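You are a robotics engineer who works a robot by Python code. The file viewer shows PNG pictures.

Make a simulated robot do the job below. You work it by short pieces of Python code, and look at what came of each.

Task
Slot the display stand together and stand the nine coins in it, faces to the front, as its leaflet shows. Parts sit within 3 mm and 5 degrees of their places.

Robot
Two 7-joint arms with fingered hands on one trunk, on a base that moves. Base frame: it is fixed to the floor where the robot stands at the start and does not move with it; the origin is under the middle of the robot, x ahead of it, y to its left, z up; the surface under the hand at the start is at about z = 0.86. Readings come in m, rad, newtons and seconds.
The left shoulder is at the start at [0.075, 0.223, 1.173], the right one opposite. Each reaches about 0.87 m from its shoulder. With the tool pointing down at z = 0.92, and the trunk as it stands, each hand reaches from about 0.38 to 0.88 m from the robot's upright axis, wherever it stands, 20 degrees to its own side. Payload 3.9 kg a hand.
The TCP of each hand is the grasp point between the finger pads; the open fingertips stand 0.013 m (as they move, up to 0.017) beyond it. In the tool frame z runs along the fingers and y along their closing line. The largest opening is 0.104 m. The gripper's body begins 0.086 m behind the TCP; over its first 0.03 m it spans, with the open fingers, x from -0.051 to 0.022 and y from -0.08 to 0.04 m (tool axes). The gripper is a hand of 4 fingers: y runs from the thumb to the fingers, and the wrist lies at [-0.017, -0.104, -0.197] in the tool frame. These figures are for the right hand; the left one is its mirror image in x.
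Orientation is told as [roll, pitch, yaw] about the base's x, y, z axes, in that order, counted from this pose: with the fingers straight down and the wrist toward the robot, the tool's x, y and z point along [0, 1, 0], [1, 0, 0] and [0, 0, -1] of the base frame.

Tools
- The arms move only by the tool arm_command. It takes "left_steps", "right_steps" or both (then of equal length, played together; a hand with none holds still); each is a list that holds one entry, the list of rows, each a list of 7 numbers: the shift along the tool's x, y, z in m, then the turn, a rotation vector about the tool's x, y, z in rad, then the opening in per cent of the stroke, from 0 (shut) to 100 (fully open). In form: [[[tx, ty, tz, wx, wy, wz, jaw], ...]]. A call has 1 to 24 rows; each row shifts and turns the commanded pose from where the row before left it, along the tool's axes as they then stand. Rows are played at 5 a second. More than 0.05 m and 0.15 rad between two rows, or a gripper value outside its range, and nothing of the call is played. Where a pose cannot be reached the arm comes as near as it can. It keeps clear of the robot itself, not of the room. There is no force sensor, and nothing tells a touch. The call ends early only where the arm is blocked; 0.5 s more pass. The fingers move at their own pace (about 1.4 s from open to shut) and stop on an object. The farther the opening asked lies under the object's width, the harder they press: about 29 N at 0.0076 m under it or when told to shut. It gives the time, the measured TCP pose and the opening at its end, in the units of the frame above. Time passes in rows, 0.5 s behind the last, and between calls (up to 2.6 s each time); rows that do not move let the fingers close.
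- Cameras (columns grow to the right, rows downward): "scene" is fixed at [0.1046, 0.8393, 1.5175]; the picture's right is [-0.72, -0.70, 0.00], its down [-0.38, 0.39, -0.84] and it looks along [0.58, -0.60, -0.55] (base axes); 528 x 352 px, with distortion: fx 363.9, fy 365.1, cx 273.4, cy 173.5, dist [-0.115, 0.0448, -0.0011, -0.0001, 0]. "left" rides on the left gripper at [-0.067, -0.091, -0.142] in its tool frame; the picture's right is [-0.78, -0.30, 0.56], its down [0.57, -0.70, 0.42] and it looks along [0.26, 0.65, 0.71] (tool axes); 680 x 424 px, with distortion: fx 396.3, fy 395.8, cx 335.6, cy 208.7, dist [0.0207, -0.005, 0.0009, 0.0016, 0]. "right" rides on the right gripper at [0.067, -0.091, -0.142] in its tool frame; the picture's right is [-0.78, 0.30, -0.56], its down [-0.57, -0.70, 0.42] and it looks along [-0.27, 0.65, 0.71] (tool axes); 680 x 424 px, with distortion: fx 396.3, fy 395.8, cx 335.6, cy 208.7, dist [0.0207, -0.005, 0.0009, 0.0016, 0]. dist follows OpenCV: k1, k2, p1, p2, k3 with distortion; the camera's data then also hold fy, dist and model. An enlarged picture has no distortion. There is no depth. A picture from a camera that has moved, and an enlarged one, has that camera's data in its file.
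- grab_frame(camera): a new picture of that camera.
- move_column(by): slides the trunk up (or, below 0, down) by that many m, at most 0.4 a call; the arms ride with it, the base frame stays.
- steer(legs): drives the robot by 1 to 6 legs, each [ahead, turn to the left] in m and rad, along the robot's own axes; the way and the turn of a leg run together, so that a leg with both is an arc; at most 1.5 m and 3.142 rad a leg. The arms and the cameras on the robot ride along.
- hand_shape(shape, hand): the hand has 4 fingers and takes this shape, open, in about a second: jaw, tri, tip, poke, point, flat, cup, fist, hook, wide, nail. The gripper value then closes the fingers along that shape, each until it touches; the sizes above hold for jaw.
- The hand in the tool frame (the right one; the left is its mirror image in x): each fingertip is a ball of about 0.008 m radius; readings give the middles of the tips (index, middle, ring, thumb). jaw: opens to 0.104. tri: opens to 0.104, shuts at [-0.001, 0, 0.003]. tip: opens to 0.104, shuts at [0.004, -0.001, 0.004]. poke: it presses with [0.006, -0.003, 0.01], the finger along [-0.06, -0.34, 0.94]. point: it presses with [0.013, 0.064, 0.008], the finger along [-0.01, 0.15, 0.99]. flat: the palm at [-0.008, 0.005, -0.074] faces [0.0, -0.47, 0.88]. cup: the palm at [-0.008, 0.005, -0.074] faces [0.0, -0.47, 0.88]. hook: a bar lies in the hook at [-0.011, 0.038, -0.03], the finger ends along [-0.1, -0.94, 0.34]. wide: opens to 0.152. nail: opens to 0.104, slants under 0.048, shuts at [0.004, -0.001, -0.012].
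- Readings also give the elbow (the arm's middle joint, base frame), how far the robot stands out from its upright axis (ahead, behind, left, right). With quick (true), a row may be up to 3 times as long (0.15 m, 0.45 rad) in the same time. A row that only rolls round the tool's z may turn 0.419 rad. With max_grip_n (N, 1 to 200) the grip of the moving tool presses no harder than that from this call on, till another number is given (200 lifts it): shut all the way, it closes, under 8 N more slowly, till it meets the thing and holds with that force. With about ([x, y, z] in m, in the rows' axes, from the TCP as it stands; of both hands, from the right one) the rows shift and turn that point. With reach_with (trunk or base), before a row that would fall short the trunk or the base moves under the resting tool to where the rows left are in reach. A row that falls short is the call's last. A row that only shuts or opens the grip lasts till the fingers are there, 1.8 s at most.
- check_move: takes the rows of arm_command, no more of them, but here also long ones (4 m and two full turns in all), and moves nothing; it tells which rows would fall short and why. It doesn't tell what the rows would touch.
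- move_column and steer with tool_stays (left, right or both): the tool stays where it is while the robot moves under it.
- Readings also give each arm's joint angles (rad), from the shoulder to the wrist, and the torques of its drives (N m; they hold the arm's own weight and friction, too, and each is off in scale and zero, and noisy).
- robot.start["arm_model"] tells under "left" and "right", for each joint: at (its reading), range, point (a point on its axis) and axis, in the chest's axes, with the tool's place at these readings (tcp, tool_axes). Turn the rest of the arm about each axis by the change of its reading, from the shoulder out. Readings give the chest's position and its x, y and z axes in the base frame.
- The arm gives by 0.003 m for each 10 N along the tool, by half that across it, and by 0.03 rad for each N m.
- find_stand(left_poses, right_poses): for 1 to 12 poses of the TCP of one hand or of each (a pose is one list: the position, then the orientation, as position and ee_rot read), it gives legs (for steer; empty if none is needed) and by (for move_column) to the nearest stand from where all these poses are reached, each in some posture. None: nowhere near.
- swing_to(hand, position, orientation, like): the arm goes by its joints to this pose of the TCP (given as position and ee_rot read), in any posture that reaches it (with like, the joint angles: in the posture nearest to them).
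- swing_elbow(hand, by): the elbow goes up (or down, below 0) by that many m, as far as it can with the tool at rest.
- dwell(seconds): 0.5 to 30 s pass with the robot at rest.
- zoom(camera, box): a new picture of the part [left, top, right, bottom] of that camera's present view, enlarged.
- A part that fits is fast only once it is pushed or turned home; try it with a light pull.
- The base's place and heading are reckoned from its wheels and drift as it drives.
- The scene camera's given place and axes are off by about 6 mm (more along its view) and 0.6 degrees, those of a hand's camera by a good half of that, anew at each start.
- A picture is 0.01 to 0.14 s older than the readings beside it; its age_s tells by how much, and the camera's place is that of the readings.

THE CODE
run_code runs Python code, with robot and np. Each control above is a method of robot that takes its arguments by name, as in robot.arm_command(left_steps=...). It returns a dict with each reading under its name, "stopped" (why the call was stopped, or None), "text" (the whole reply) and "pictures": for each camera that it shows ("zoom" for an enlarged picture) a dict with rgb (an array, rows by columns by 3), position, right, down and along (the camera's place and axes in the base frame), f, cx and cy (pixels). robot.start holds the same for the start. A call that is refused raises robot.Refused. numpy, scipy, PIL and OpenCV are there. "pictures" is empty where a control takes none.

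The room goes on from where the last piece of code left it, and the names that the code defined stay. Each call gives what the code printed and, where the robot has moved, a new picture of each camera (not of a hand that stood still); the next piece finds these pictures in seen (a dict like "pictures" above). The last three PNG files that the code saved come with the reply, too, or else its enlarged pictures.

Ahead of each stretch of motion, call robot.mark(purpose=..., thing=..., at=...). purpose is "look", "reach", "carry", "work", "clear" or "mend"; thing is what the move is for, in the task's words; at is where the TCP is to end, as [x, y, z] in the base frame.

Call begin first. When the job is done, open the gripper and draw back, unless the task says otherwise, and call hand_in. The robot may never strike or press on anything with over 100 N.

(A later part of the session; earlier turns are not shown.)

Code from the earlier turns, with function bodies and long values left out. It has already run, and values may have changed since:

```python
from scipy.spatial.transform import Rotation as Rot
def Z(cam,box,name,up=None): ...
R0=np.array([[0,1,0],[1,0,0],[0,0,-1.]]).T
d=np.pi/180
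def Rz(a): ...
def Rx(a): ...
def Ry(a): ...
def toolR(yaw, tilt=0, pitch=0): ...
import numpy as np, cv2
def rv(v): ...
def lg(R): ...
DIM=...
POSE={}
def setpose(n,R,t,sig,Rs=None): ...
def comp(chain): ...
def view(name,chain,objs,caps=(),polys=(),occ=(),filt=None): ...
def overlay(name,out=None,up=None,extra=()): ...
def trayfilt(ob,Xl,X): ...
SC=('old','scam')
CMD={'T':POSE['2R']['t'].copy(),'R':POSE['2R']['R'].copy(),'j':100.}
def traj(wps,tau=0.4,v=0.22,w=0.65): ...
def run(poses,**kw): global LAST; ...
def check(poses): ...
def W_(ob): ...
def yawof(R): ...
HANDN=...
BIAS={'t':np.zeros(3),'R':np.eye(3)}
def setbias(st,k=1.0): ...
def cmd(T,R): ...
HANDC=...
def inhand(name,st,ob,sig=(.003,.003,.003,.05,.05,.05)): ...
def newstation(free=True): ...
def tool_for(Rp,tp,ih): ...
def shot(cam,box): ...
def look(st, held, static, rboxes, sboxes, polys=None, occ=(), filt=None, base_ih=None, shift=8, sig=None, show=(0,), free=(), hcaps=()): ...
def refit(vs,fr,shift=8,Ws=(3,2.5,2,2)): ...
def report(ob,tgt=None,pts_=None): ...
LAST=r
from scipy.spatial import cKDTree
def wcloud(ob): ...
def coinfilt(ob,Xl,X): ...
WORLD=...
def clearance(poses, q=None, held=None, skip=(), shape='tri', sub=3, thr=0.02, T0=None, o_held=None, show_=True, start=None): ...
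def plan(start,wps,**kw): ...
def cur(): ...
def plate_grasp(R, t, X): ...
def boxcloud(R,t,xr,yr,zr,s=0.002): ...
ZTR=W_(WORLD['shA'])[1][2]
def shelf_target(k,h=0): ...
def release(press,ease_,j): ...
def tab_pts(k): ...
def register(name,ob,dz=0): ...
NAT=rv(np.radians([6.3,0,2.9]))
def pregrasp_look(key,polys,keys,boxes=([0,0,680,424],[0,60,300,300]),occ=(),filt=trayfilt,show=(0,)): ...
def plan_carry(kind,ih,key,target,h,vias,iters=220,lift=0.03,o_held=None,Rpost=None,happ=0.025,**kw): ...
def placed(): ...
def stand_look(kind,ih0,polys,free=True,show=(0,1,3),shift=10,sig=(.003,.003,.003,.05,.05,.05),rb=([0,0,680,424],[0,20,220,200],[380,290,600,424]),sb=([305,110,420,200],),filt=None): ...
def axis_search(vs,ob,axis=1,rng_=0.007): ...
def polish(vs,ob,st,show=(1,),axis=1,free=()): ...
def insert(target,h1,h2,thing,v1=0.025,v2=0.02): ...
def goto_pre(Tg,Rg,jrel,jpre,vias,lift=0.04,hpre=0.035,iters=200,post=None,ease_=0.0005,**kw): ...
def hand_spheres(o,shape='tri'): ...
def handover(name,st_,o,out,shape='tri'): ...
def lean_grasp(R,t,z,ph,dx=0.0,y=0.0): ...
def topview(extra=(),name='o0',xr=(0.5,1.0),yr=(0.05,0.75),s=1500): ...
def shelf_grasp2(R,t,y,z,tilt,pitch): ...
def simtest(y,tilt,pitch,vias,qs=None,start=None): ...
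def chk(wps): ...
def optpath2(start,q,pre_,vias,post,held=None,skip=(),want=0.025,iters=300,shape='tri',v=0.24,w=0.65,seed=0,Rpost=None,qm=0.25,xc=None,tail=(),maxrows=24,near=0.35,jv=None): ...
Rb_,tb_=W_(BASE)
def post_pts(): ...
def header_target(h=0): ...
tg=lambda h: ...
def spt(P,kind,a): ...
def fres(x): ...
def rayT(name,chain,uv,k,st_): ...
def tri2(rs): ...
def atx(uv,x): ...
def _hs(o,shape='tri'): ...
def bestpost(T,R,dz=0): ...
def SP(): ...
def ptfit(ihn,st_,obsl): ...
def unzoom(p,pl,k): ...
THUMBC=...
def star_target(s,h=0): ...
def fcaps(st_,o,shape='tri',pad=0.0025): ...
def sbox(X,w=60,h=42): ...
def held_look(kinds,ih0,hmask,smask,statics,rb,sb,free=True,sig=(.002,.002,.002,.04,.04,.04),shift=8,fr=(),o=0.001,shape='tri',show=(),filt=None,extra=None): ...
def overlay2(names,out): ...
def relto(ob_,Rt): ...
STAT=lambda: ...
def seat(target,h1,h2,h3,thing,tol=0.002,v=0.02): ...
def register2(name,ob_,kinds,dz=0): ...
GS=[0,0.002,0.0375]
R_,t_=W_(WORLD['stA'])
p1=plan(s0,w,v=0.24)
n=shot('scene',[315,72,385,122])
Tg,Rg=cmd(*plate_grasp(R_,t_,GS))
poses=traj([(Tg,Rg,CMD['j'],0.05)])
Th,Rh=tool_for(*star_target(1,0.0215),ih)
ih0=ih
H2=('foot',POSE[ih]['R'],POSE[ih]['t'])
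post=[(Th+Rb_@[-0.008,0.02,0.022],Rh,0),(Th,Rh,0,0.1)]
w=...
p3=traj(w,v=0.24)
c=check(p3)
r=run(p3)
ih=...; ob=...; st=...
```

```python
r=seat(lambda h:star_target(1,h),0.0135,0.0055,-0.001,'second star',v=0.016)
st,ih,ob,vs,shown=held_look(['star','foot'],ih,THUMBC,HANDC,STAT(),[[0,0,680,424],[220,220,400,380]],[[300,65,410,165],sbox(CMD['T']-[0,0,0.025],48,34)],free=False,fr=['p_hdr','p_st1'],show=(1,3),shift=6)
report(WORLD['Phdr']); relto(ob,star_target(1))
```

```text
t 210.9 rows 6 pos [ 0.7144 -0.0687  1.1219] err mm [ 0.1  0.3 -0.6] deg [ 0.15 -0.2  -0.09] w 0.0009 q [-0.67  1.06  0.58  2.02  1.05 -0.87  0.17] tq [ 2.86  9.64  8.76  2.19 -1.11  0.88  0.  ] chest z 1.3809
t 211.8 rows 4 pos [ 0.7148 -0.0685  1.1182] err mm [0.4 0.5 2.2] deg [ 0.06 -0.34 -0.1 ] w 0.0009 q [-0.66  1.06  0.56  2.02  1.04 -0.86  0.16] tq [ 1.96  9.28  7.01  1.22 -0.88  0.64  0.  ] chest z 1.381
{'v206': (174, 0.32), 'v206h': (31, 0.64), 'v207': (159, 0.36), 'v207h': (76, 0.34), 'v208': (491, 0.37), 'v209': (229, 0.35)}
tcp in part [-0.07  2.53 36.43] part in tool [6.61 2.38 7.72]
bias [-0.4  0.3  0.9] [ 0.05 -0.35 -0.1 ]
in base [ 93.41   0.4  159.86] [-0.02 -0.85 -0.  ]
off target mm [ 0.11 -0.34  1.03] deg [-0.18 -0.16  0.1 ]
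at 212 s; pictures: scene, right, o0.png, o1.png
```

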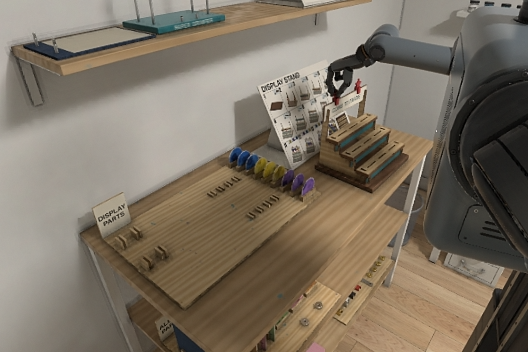

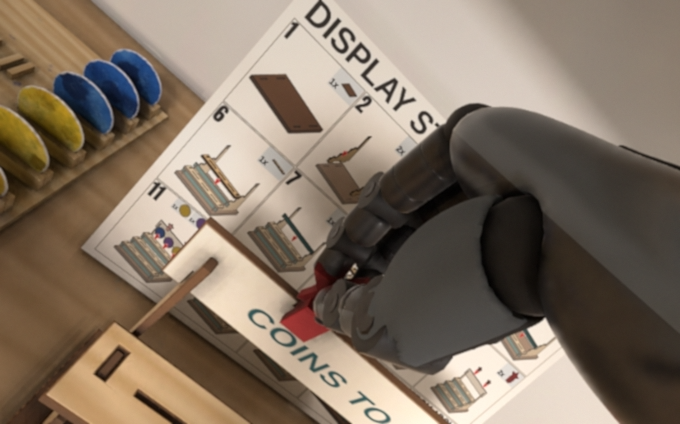

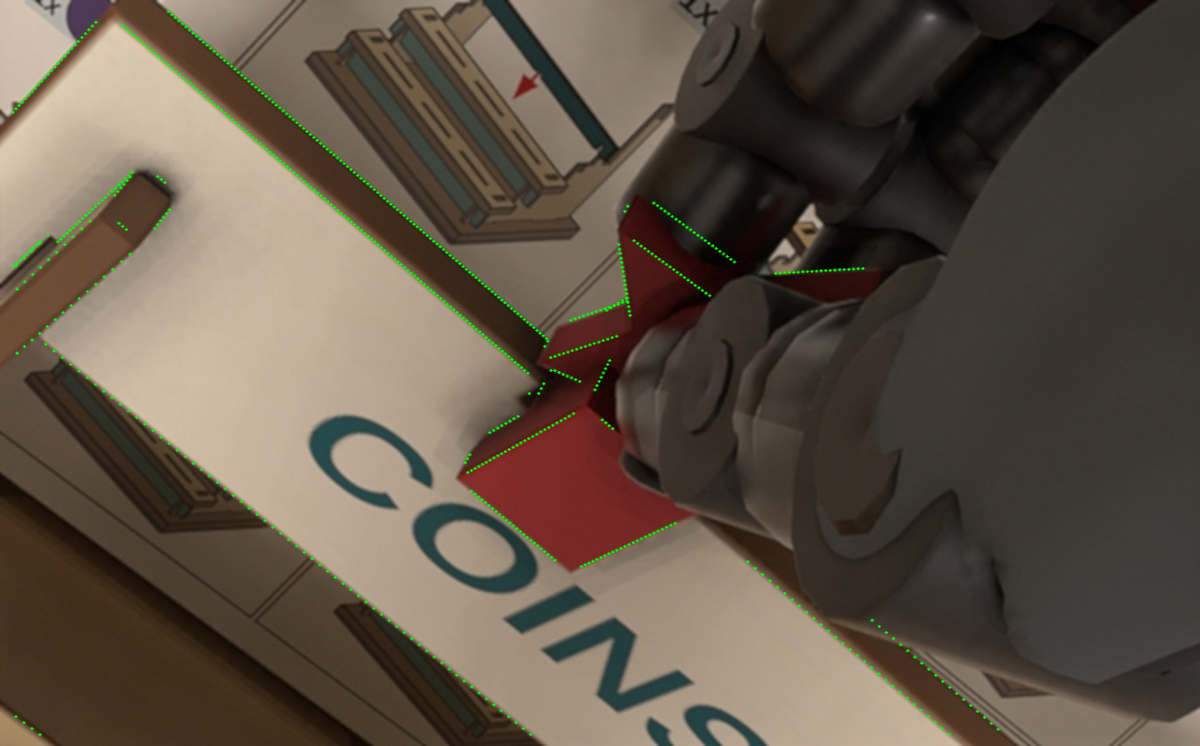

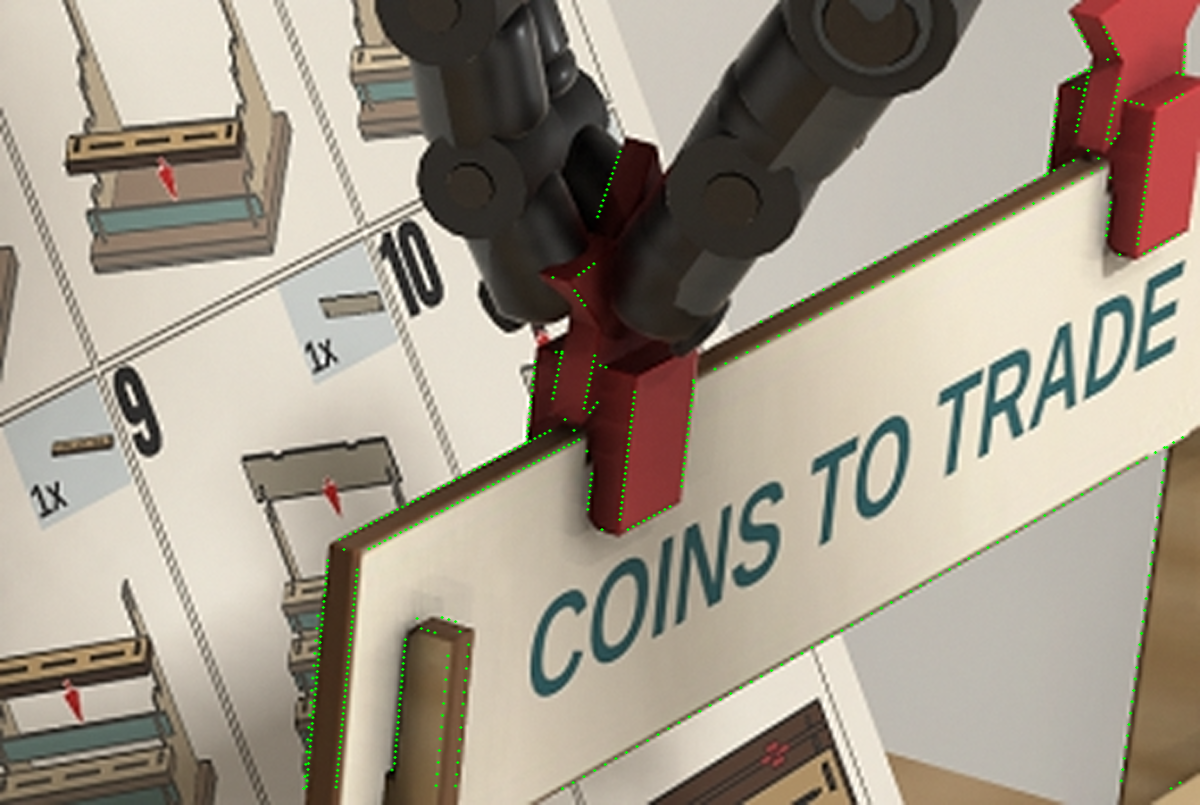

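```python
register2('st2',ob,['star','foot'],dz=-0.0004); BIAS['t']*=0;BIAS['R']=np.eye(3)
print(DIM['coin'],WORLD['c2'],POSE[WORLD['c2'][1][-1]]['sig']); print({k:round(float(v),2) for k,v in DIM['shelf'].items()})
R_,t_=W_(WORLD['c2']); print(t_,Rot.from_matrix(R_).as_euler('xyz',degrees=True))
Tc=t_+[0,0,0.0235]; Rc_=toolR(yawof(R_))@rv([-6*d,0,0])
s0=(CMD['T']+[0,0,0.002],CMD['R'].copy(),16)
post=[(Tc+[0,-0.02,0.075],Rc_,16),(Tc+[0,0,0.04],Rc_,16,0.12)]
w=optpath2(s0,LAST['right_joint angles'],[(s0[0]+[0,0,0.035],s0[1],16,0.12)],[[0.71,0.02,1.13,4,0,0]],post,iters=150,Rpost=NAT.T,qm=0.25,want=0.03,v=0.22)
p1=plan(s0,w,v=0.22); s1=clearance(p1,start=s0,thr=0.03); c=check(p1); print(c); print(np.round([p[0] for p in p1[::2]],3))
```

```text
{'t': np.float64(2.2361749690802504), 'D': np.float64(63.08765740740478)} ('coin', ('old', 'tray', 'c2')) [0.002  0.002  0.0005 0.0001 0.02   0.005 ]
{'t': 13.06, 'L': 268.13, 'W': 43.97, 'S': 240.05, 'mw': 7.72, 'ml': 18.1, 'mo': 4.88, 'cp': 74.03, 'cl': 52.97, 'cw': 4.06}
[0.7114 0.1504 0.9014] [-0.     -0.      5.3989]
cost 2.28 t 4.9 [[0.714, 0.036, 1.119, 4.0, 0.0, 0.549]]
 rows 12 close: {'thumb-Pst2': (np.float64(4.5), 1), 'index-Pst2': (np.float64(5.5), 0), 'middle-Pst2': (np.float64(7.9), 0), 'thumb-c2': (np.float64(23.3), 11), 'thumb-Phdr': (np.float64(23.9), 4), 'index-c2': (np.float64(26.0), 11), 'middle-c2': (np.float64(26.6), 11), 'middle-Phdr': (np.float64(28.1), 4), 'middle-c3': (np.float64(29.2), 11)}
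 margins [0.48 1.19 1.95 0.33 1.79 1.04 2.15] end q [-0.27  0.79 -0.23  1.98  0.13 -0.9   0.85] elbow [ 0.29 -0.05  1.18]
every row is in reach
[[ 0.714 -0.069  1.123]
 [ 0.714 -0.051  1.144]
 [ 0.714  0.02   1.121]
 [ 0.713  0.077  1.067]
 [ 0.712  0.125  1.006]
 [ 0.711  0.148  0.97 ]]
at 212 s; pictures: scene
```

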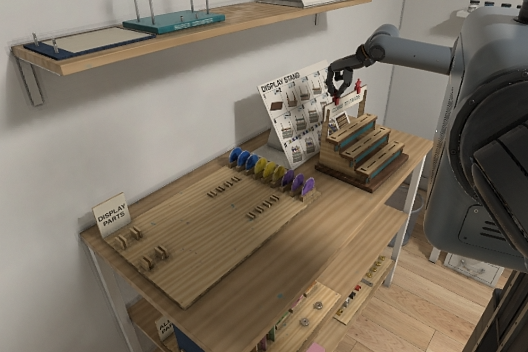

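```python
w[-1]=(Tc+[0,0,0.045],Rc_,16,0.12); p1=plan(s0,w,v=0.22)
robot.mark(purpose='clear',thing='second star',at=list(map(float,CMD['T']+[0,0,0.035])))
r=release(0.0012,0.002,16)
robot.mark(purpose='reach',thing='purple coin for the top row',at=list(map(float,Tc)))
r=run(p1)
r=robot.hand_shape(shape='tip',hand='right'); LAST=r; CMD['j']=100.0; print(r['right_fingertips'],r['right_width'],r['right_position'],r['stopped'])
p=Z('right',[0,0,680,424],'o0',1.5)
n=shot('scene',[315,72,385,122]); st=newstation(); view(n,SC,STAT(),caps=fcaps(st,0.1,'tip')); refit([n],['p_hdr','p_st1','p_st2'],4); report(WORLD['Phdr']); relto(WORLD['Pst1'],star_target(-1)); relto(WORLD['Pst2'],star_target(1)); overlay(n,'o1')
```

```text
t 213.9 rows 4 pos [ 0.7143 -0.0684  1.1185] err mm [-0.1  0.6  0.5] deg [ 0.16 -0.26 -0.09] w 0.0186 q [-0.67  1.06  0.57  2.02  1.04 -0.87  0.16] tq [ 2.8  10.25  8.74  1.89 -0.96  0.88  0.09] chest z 1.3809
t 216.5 rows 11 pos [0.7122 0.151  0.9696] err mm [ 0.8  0.6 -0.3] deg [-0.1  -0.14 -0.08] w 0.0153 q [-0.26  0.79 -0.23  1.99  0.13 -0.91  0.85] tq [ 5.52  7.03  6.54  5.84 -1.26  0.72  0.04] chest z 1.3812
[[0.012, 0.0575, 0.0033], [-0.0112, -0.0034, -0.0433], [-0.0304, -0.0068, -0.0535], [-0.0004, -0.0594, 0.0031]] 0.1028 [0.712, 0.1509, 0.9699] None
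{'v210': (43, 0.18)}
in base [ 94.44   0.49 159.77] [ 0.02 -1.1  -0.16]
off target mm [ 0.17 -0.18  0.61] deg [0.03 0.75 1.17]
off target mm [-0.94 -0.41  0.69] deg [-0.21  0.09  0.25]
at 217 s; pictures: scene, right, o0.png, o1.png
```

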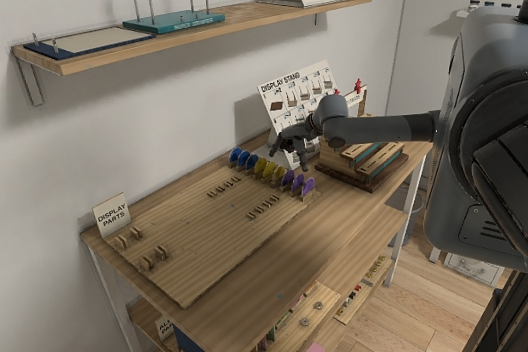

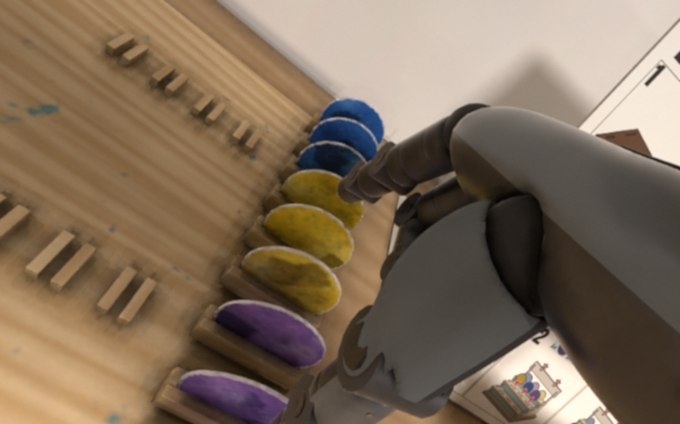

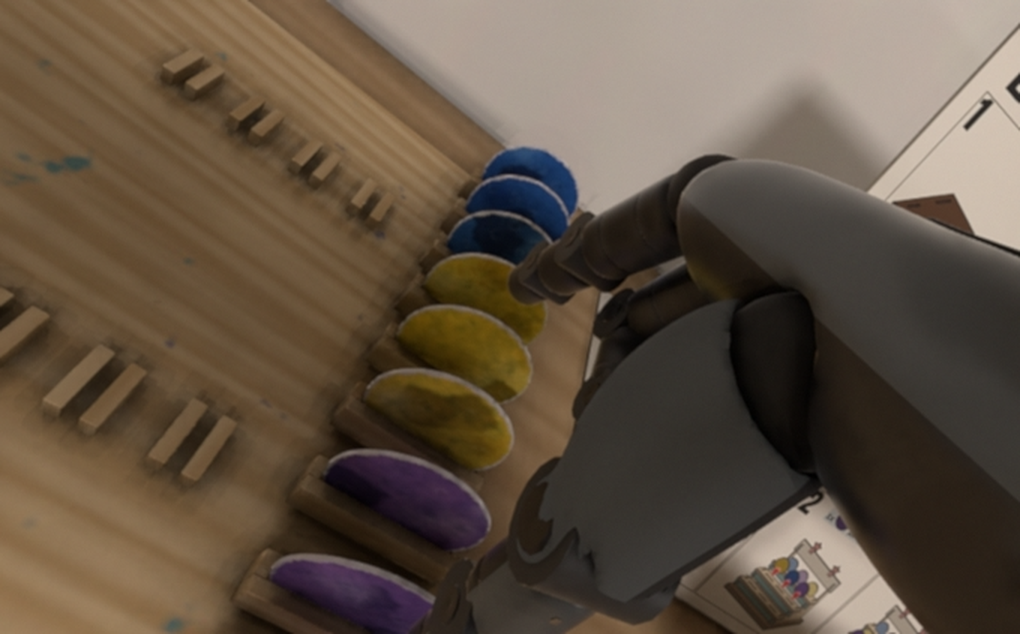

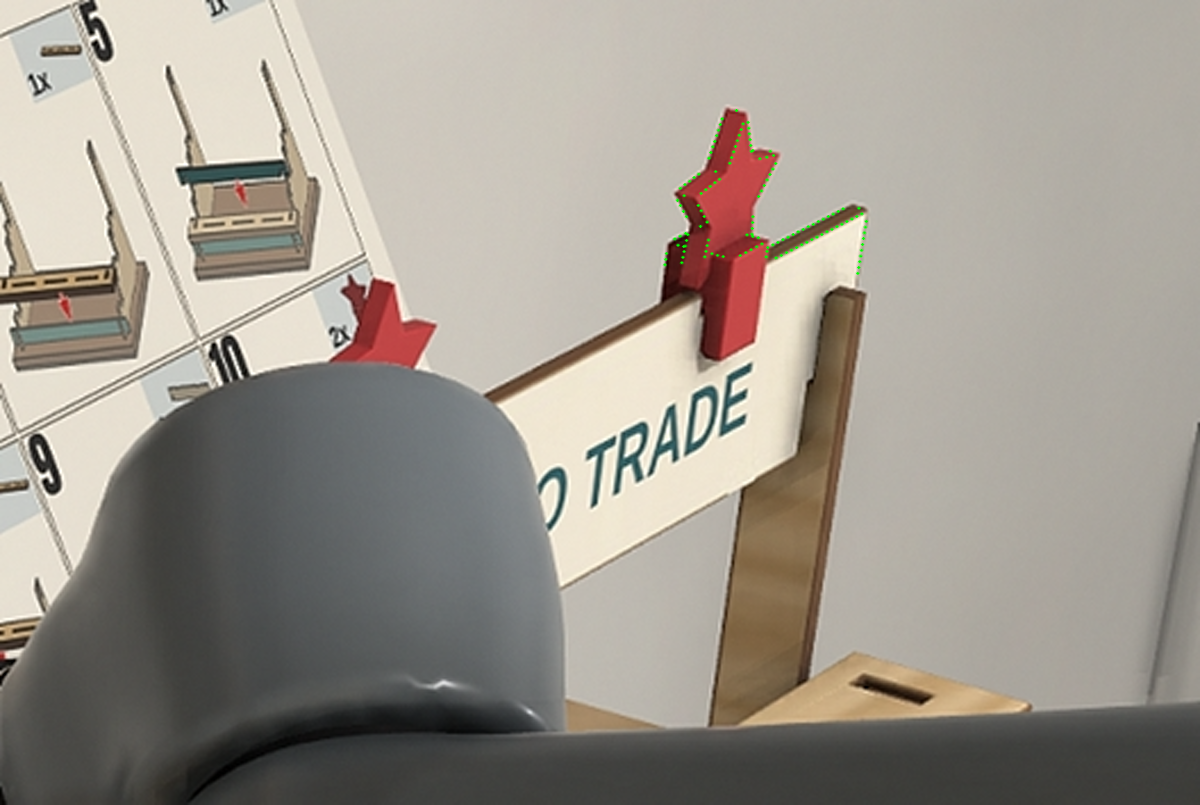

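```python
for n_,v_ in (('p_hdr',([93.6,0.35,159.8],-0.95)),):
    setpose(n_,Ry(v_[1]*d),np.array(v_[0])/1000,[.001,.0007,.0003,.002,.02,.003])
SHN=['Psh1','Psh2','Psh3']
for k in SHN: report(WORLD[k])
DEP=0.0122
def slot(row,s):
    R,t=W_(WORLD[SHN[row]]); g=DIM['shelf']; return Rb_@Rz(np.arctan2(*(Rb_.T@R)[1::-1,0])),t+R@np.array([0,s*g['cp'],g['t']])/1000
def coin_pose(row,s,depth,lean=0,tilt=0):
    # lean>0: top toward the robot, pivot at the slot's mouth; depth of the lower rim under the shelf's top
    R,t=slot(row,s); Rl=R@Ry(-lean*d); return Rl@Rx(tilt*d),t+Rl@np.array([0,0,DIM['coin']['D']/2000-depth])
def nomih(name,r=0.0245,pitch=7,yaw=3):
    Rt=R0@rv([pitch*d,0,yaw*d]).T; T=np.array([0,0.002,r]); setpose(name,Rt.T,Rt.T@(-T),[.002]*3+[.05]*3)
nomih('ihN')
def mind(T,R,o,keys):
    S,N=_hs(o); X=S[:,:3]@R.T+T; out={}
    for k in keys:
        dd=cKDTree(wcloud(WORLD[k])).query(X)[0]-S[:,3]; out[k]=(round(dd.min()*1000,1),N[dd.argmin()])
    return out
for s in (0,1,-1):
  for lean in (0,6,8,10):
    for tilt in ((0,) if s==0 else (0,15,-15,25,-25)):
        if lean in (0,) and tilt: continue
        T,R=tool_for(*coin_pose(2,s,0.007,lean,tilt),'ihN')
        print(s,lean,tilt,mind(T,R,0.006,['Phdr']+({0:[],1:['Pst2','Pst2f'],-1:['Pst1','Pst1f']}[s])))
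```

```text
in base [-64.97  -0.01  27.36] [ 0.11  0.21 -0.04]
in base [-4.55 -0.46 62.94] [0.18 0.36 0.22]
in base [55.17 -0.27 97.83] [0.   0.09 0.14]
0 0 0 {'Phdr': (np.float64(-8.4), 'middle')}
0 6 0 {'Phdr': (np.float64(-1.8), 'middle')}
0 8 0 {'Phdr': (np.float64(1.3), 'middle')}
0 10 0 {'Phdr': (np.float64(4.4), 'middle')}
1 0 0 {'Phdr': (np.float64(-8.7), 'middle'), 'Pst2': (np.float64(-5.7), 'middle'), 'Pst2f': (np.float64(-9.2), 'middle')}
1 6 0 {'Phdr': (np.float64(-1.6), 'middle'), 'Pst2': (np.float64(4.0), 'middle'), 'Pst2f': (np.float64(-6.8), 'middle')}
1 6 15 {'Phdr': (np.float64(-1.9), 'middle'), 'Pst2': (np.float64(9.4), 'middle'), 'Pst2f': (np.float64(3.4), 'middle')}
1 6 -15 {'Phdr': (np.float64(-1.6), 'middle'), 'Pst2': (np.float64(3.3), 'middle'), 'Pst2f': (np.float64(-5.1), 'middle')}
1 6 25 {'Phdr': (np.float64(-2.4), 'middle'), 'Pst2': (np.float64(15.2), 'index'), 'Pst2f': (np.float64(7.0), 'index')}
1 6 -25 {'Phdr': (np.float64(-1.7), 'middle'), 'Pst2': (np.float64(10.8), 'middle'), 'Pst2f': (np.float64(4.8), 'middle')}
1 8 0 {'Phdr': (np.float64(1.5), 'middle'), 'Pst2': (np.float64(6.8), 'middle'), 'Pst2f': (np.float64(-4.0), 'middle')}
1 8 15 {'Phdr': (np.float64(0.9), 'middle'), 'Pst2': (np.float64(11.1), 'middle'), 'Pst2f': (np.float64(3.9), 'middle')}
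1 8 -15 {'Phdr': (np.float64(1.5), 'middle'), 'Pst2': (np.float64(6.3), 'middle'), 'Pst2f': (np.float64(-3.0), 'middle')}
1 8 25 {'Phdr': (np.float64(0.3), 'middle'), 'Pst2': (np.float64(18.3), 'index'), 'Pst2f': (np.float64(9.9), 'index')}
1 8 -25 {'Phdr': (np.float64(1.2), 'middle'), 'Pst2': (np.float64(12.6), 'middle'), 'Pst2f': (np.float64(5.4), 'middle')}
1 10 0 {'Phdr': (np.float64(4.5), 'middle'), 'Pst2': (np.float64(9.9), 'middle'), 'Pst2f': (np.float64(-0.9), 'middle')}
1 10 15 {'Phdr': (np.float64(3.9), 'middle'), 'Pst2': (np.float64(13.4), 'middle'), 'Pst2f': (np.float64(5.1), 'middle')}
1 10 -15 {'Phdr': (np.float64(4.6), 'middle'), 'Pst2': (np.float64(9.5), 'middle'), 'Pst2f': (np.float64(-0.2), 'middle')}
1 10 25 {'Phdr': (np.float64(3.1), 'middle'), 'Pst2': (np.float64(21.5), 'index'), 'Pst2f': (np.float64(12.9), 'index')}
1 10 -25 {'Phdr': (np.float64(4.2), 'middle'), 'Pst2': (np.float64(14.7), 'middle'), 'Pst2f': (np.float64(6.6), 'middle')}
-1 0 0 {'Phdr': (np.float64(-8.3), 'middle'), 'Pst1': (np.float64(-4.6), 'middle'), 'Pst1f': (np.float64(-5.3), 'middle')}
-1 6 0 {'Phdr': (np.float64(-1.9), 'middle'), 'Pst1': (np.float64(3.7), 'middle'), 'Pst1f': (np.float64(-4.3), 'middle')}
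-1 6 15 {'Phdr': (np.float64(-2.3), 'middle'), 'Pst1': (np.float64(15.1), 'index'), 'Pst1f': (np.float64(7.2), 'index')}
-1 6 -15 {'Phdr': (np.float64(-2.0), 'middle'), 'Pst1': (np.float64(4.1), 'middle'), 'Pst1f': (np.float64(-6.6), 'middle')}
-1 6 25 {'Phdr': (np.float64(-2.8), 'middle'), 'Pst1': (np.float64(18.1), 'index'), 'Pst1f': (np.float64(10.4), 'index')}
-1 6 -25 {'Phdr': (np.float64(-2.1), 'middle'), 'Pst1': (np.float64(6.3), 'middle'), 'Pst1f': (np.float64(-2.2), 'middle')}
-1 8 0 {'Phdr': (np.float64(1.2), 'middle'), 'Pst1': (np.float64(6.8), 'middle'), 'Pst1f': (np.float64(-2.1), 'middle')}
-1 8 15 {'Phdr': (np.float64(0.5), 'middle'), 'Pst1': (np.float64(16.7), 'middle'), 'Pst1f': (np.float64(10.3), 'index')}
-1 8 -15 {'Phdr': (np.float64(1.1), 'middle'), 'Pst1': (np.float64(6.9), 'middle'), 'Pst1f': (np.float64(-3.7), 'middle')}
-1 8 25 {'Phdr': (np.float64(-0.1), 'middle'), 'Pst1': (np.float64(21.0), 'index'), 'Pst1f': (np.float64(12.9), 'index')}
-1 8 -25 {'Phdr': (np.float64(0.9), 'middle'), 'Pst1': (np.float64(8.6), 'middle'), 'Pst1f': (np.float64(-1.0), 'middle')}
-1 10 0 {'Phdr': (np.float64(4.2), 'middle'), 'Pst1': (np.float64(10.0), 'middle'), 'Pst1f': (np.float64(0.6), 'middle')}
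-1 10 15 {'Phdr': (np.float64(3.5), 'middle'), 'Pst1': (np.float64(18.5), 'middle'), 'Pst1f': (np.float64(12.0), 'middle')}
-1 10 -15 {'Phdr': (np.float64(4.2), 'middle'), 'Pst1': (np.float64(10.1), 'middle'), 'Pst1f': (np.float64(-0.5), 'middle')}
-1 10 25 {'Phdr': (np.float64(2.7), 'middle'), 'Pst1': (np.float64(24.0), 'index'), 'Pst1f': (np.float64(15.6), 'index')}
-1 10 -25 {'Phdr': (np.float64(3.9), 'middle'), 'Pst1': (np.float64(11.3), 'middle'), 'Pst1f': (np.float64(1.1), 'middle')}
at 217 s; pictures: none, as the robot has not moved
```

```python
HANDT=[(332,190),(350,165),(385,135),(440,112),(480,95),(560,113),(690,158),(690,430),(270,430),(285,380),(330,345),(345,310),(378,265),(390,205),(345,207)]
st=newstation(); CK=[f'c{k}' for k in range(9)]
vs=look(st,None,[WORLD[k] for k in CK],[[0,0,680,424],[150,230,400,424],[230,90,430,290]],[[222,140,322,210]],polys=[HANDT],filt=coinfilt,show=(1,2,3),free=CK,shift=6)
for k in CK: R_,t_=W_(WORLD[k]); print(k,np.round(t_*1000,1),np.round(Rot.from_matrix(R_).as_euler('xyz',degrees=True),1))
print('bias',np.round((POSE[st]['t']-CMD['T'])*1000,1))
def coin_grasp(R,t,r,pitch,tilt=0,dx=0.0):
    Rn=Rz(yawof(R)*d)@Rx(tilt*d); return t+R@np.array([dx,0,0])+Rn@np.array([0,0.002,r]),Rn@R0@rv([pitch*d,0,3*d]).T
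R_,t_=W_(WORLD['c2'])
for r_ in (0.0245,0.0265):
  for pitch in (7,14,17,20):
    print(r_,pitch,mind(*coin_grasp(R_,t_,r_,pitch),0.009,['c1','c2','c3']))
```

```text
{'v211': (302, 0.7), 'v212': (195, 0.53), 'v213': (240, 0.78), 'v214': (397, 0.37)}
c0 [637.8 143.4 901.5] [-0.  -0.2  5.4]
c1 [674.2 147.7 901.1] [0.  0.7 5.6]
c2 [711.4 150.9 901.3] [-0.  -0.1  5.5]
c3 [748.  154.8 901.2] [0.  0.5 5.5]
c4 [785.  158.6 901.3] [-0.  -0.3  5.6]
c5 [821.8 162.1 901.4] [-0.  -0.3  5.5]
c6 [858.5 165.1 901.4] [0.  0.2 5.5]
c7 [895.6 169.  901.5] [-0.  -0.1  5.5]
c8 [932.8 171.2 900. ] [-0.   0.8  5.4]
bias [-1.   1.7 -0. ]
0.0245 7 {'c1': (np.float64(5.6), 'thumb'), 'c2': (np.float64(3.0), 'thumb'), 'c3': (np.float64(1.2), 'middle')}
0.0245 14 {'c1': (np.float64(2.1), 'thumb'), 'c2': (np.float64(2.3), 'thumb'), 'c3': (np.float64(3.8), 'middle')}
0.0245 17 {'c1': (np.float64(0.4), 'thumb'), 'c2': (np.float64(2.0), 'thumb'), 'c3': (np.float64(5.0), 'middle')}
0.0245 20 {'c1': (np.float64(-1.3), 'thumb'), 'c2': (np.float64(1.6), 'thumb'), 'c3': (np.float64(6.3), 'middle')}
0.0265 7 {'c1': (np.float64(6.5), 'thumb'), 'c2': (np.float64(2.9), 'thumb'), 'c3': (np.float64(2.0), 'middle')}
0.0265 14 {'c1': (np.float64(3.7), 'thumb'), 'c2': (np.float64(2.4), 'thumb'), 'c3': (np.float64(4.8), 'middle')}
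0.0265 17 {'c1': (np.float64(2.0), 'thumb'), 'c2': (np.float64(2.0), 'thumb'), 'c3': (np.float64(6.1), 'middle')}
0.0265 20 {'c1': (np.float64(0.3), 'thumb'), 'c2': (np.float64(1.6), 'thumb'), 'c3': (np.float64(7.5), 'middle')}
at 217 s; pictures: o0.png, o1.png, o2.png
```

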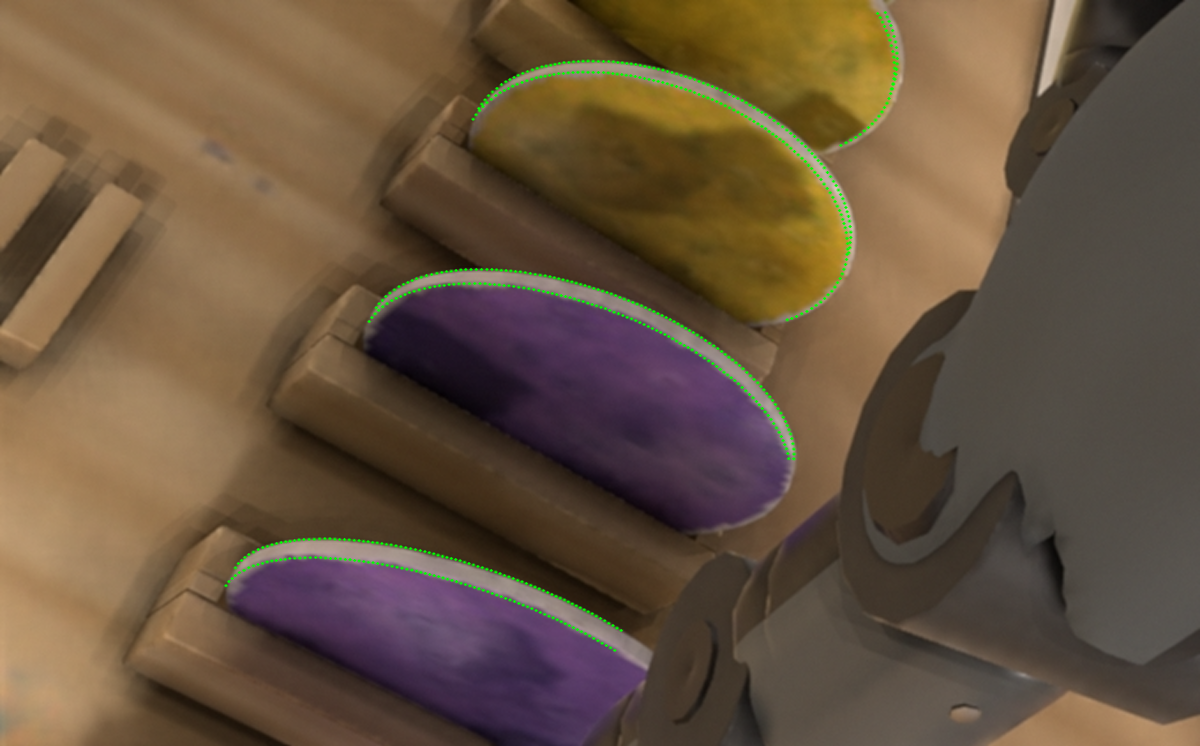

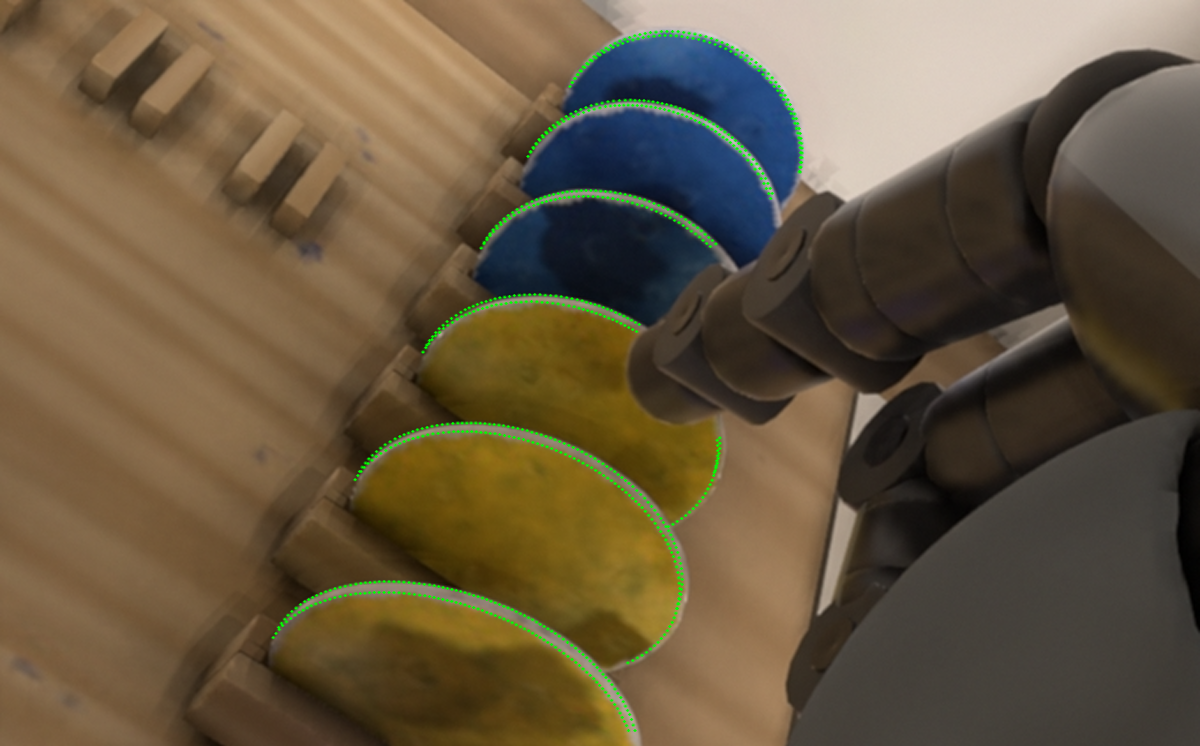

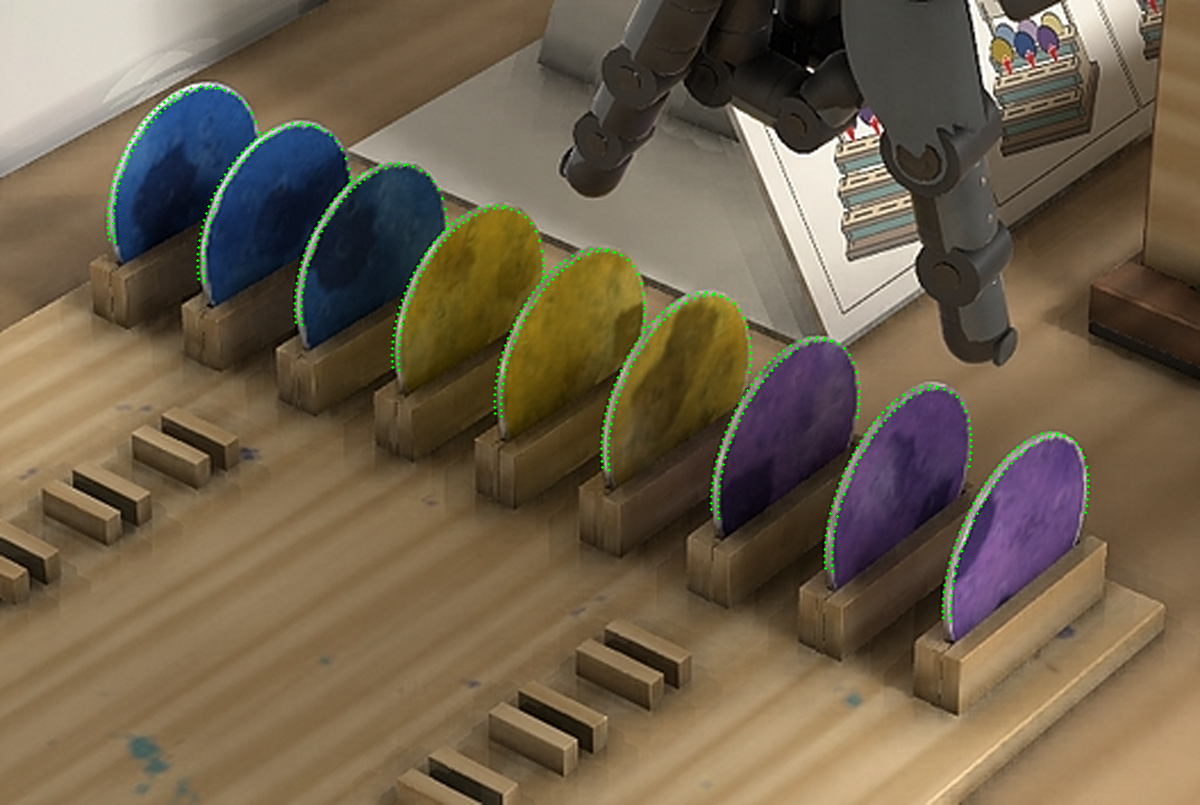

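```python
setbias(st,0.5)
R_,t_=W_(WORLD['c2']); Tg,Rg=cmd(*coin_grasp(R_,t_,0.0255,16))
robot.mark(purpose='reach',thing='purple coin for the top row',at=list(map(float,Tg)))
r=robot.hand_shape(shape='tri',hand='right'); LAST=r; CMD['j']=100.0; print(r['right_fingertips'])
poses=traj([(CMD['T']*0.7+Tg*0.3+[0,0,0.011],rv(lg(Rg@CMD['R'].T)*0.4)@CMD['R'],45),(Tg+[0,0,0.024],Rg,9)],tau=0.3)
poses.append(poses[-1])
clearance(poses,thr=0.015); c=check(poses); print(c); assert 'every row' in c
r=run(poses); print(r['right_fingertips'])
st=newstation(); KS=['c1','c2','c3','c4']
vs=look(st,None,[WORLD[k] for k in KS],[[0,0,680,424],[170,190,420,400]],[[252,145,322,205]],polys=[HANDN],filt=coinfilt,show=(1,),shift=6)
Rs,ts=comp((st,)); print('tcp in coin',np.round(R_.T@(ts-t_)*1000,1),'bias',np.round((ts-CMD['T'])*1000,1)); handover(vs[2],st,0.009,'o1')
```

```text
[[0.012, 0.0575, 0.0033], [-0.0112, 0.0529, 0.0052], [-0.0304, -0.0068, -0.0535], [-0.0009, -0.0603, 0.0006]]
 rows 9 close: {'thumb-c2': (np.float64(7.4), 8), 'index-c2': (np.float64(14.3), 7), 'middle-c2': (np.float64(15.0), 7)}
 margins [0.8  1.07 2.35 0.52 2.73 1.1  2.13] end q [-0.35  0.67 -0.21  1.91 -0.12 -0.64  0.87] elbow [ 0.25 -0.03  1.16]
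every row is in reach
t 220.6 rows 9 pos [0.7115 0.1524 0.95  ] err mm [-0.2  0.4 -0.8] deg [-0.1   0.13 -0.06] w 0.0092 q [-0.35  0.67 -0.22  1.91 -0.12 -0.65  0.87] tq [ 4.86  6.53  5.46  5.74 -1.1   0.62  0.09] chest z 1.3812
[[0.008, 0.0117, 0.004], [-0.0112, 0.0128, 0.0041], [-0.0304, -0.0068, -0.0535], [0.0002, -0.0137, 0.0028]]
{'v215': (102, 0.65), 'v216': (158, 0.47), 'v217': (145, 0.34)}
tcp in coin [-0.5  2.7 48.9] bias [-1.1  1.5 -0.6]
at 221 s; pictures: scene, right, o0.png, o1.png
```

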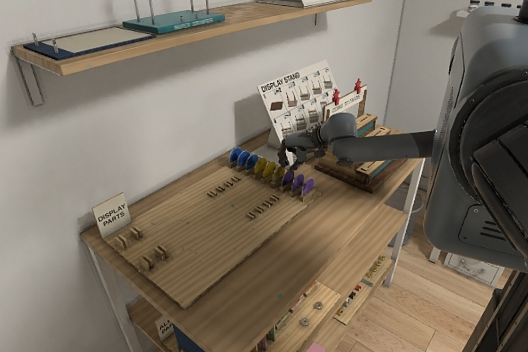

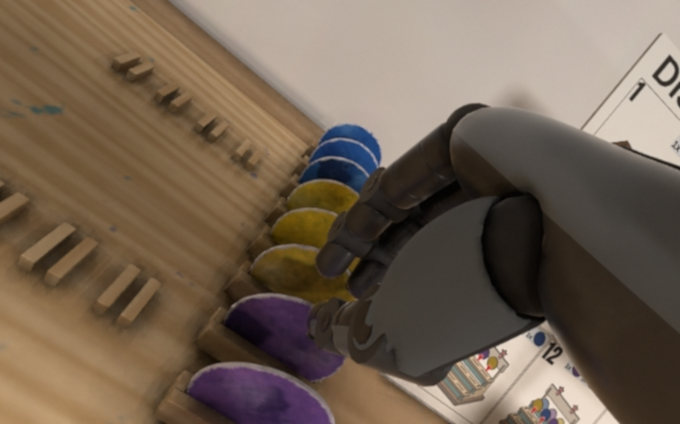

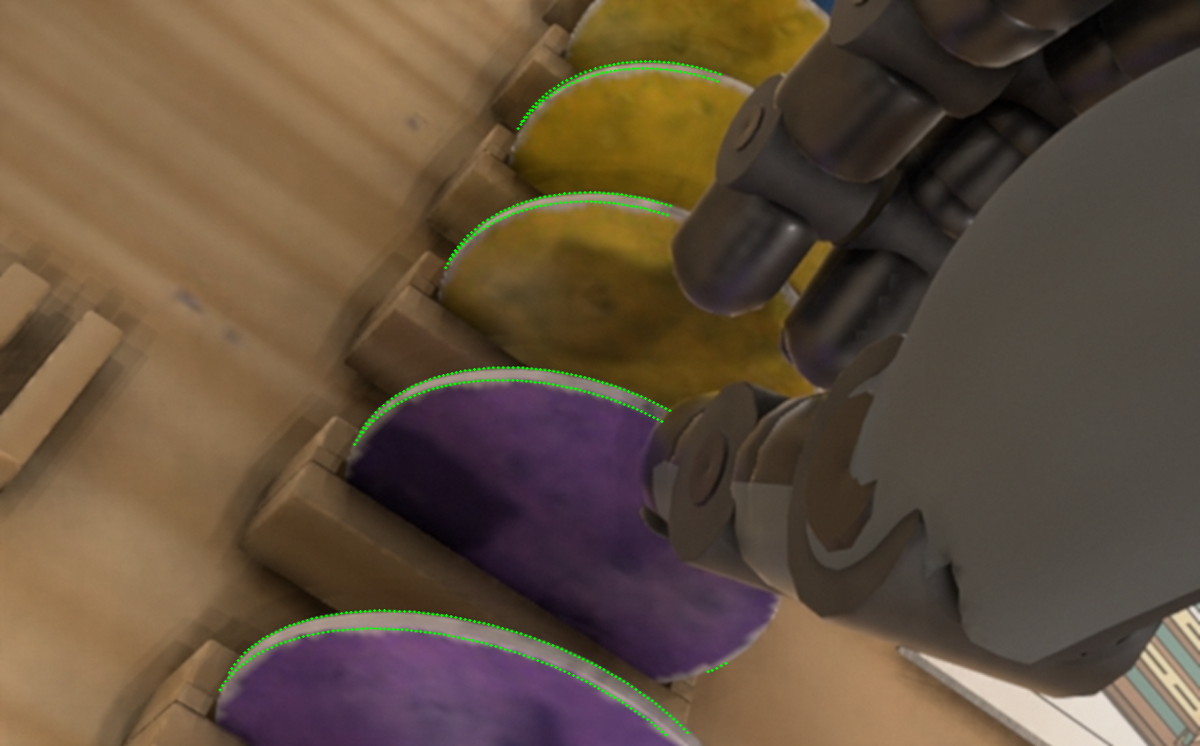

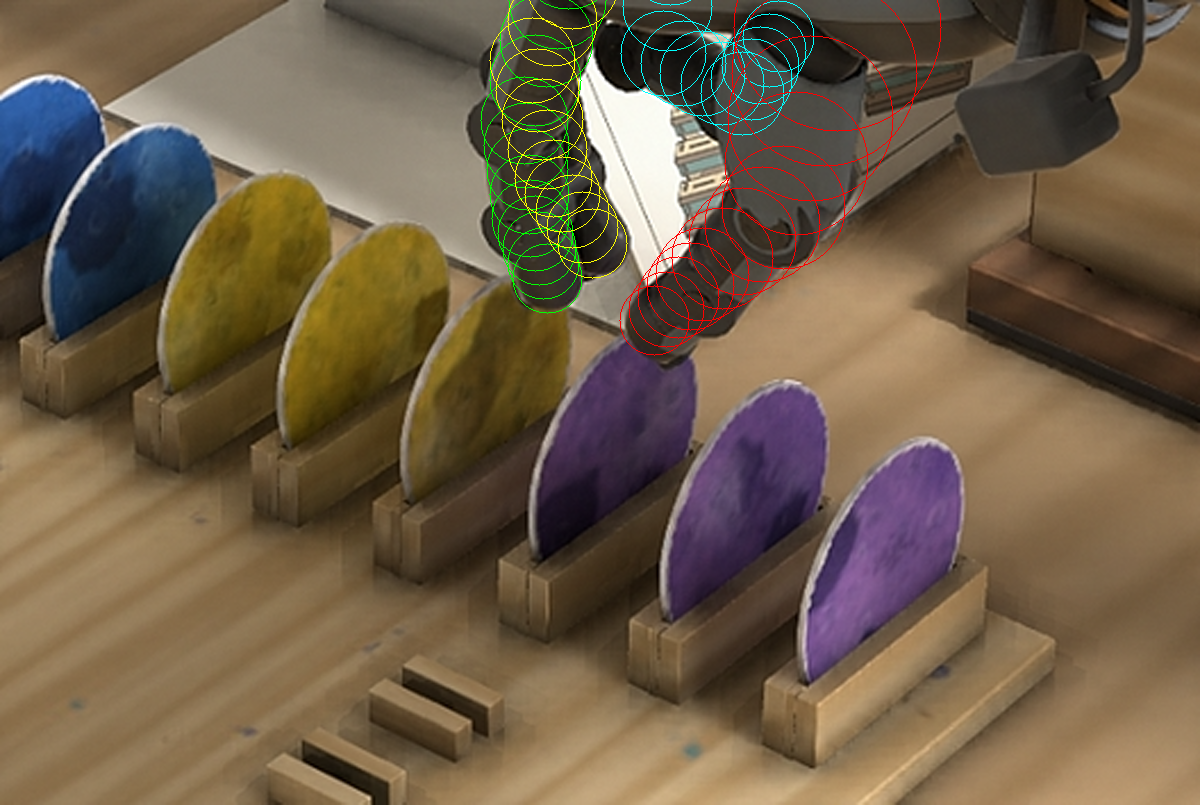

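```python
setbias(st,0.8)
Tg,Rg=cmd(*coin_grasp(R_,t_,0.0255,16,dx=-0.0003))
poses=traj([(Tg,Rg,9,0.045)]);poses.append((Tg,Rg,0.0)); r=run(poses,max_grip_n=8); print(r['right_fingertips'])
st=newstation(); inhand('ihC',st,WORLD['c2'])
def rackfilt(ob,Xl,X): return X[:,2]>ZTR+0.026 if ob[0]=='coin' else trayfilt(ob,Xl,X)
st,ih,ob,vs,shown=held_look(['coin'],'ihC',THUMBC,HANDC,[WORLD[k] for k in('c1','c3','c4')],[[170,170,420,400]],[[252,145,322,205]],filt=rackfilt,show=(0,1),shift=5,sig=(.001,.001,.001,.05,.001,.03))
relto(ob,(R_,t_))
```

```text
t 222.9 rows 6 pos [0.7115 0.1524 0.9274] err mm [-0.3  0.7  0.1] deg [ 0.2  -0.04 -0.04] w 0.0 q [-0.34  0.62 -0.22  1.84 -0.17 -0.59  0.87] tq [ 4.28  5.38  4.61  6.12 -1.14  0.8   0.08] chest z 1.3812
[[0.0069, 0.0081, 0.0045], [-0.0114, 0.0065, 0.0041], [-0.0302, -0.0071, -0.0562], [-0.0008, -0.0067, 0.003]]
{'v219': (128, 0.59), 'v219h': (39, 0.31), 'v220': (124, 0.35)}
tcp in part [-0.65  2.27 25.88] part in tool [18.01 -0.25  3.4 ]
bias [-1.   1.5 -0.6] [ 0.21 -0.05 -0.02]
off target mm [-0.59  0.05 -0.47] deg [ 0.02  1.96 -0.4 ]
at 223 s; pictures: scene, right, o0.png, o1.png
```

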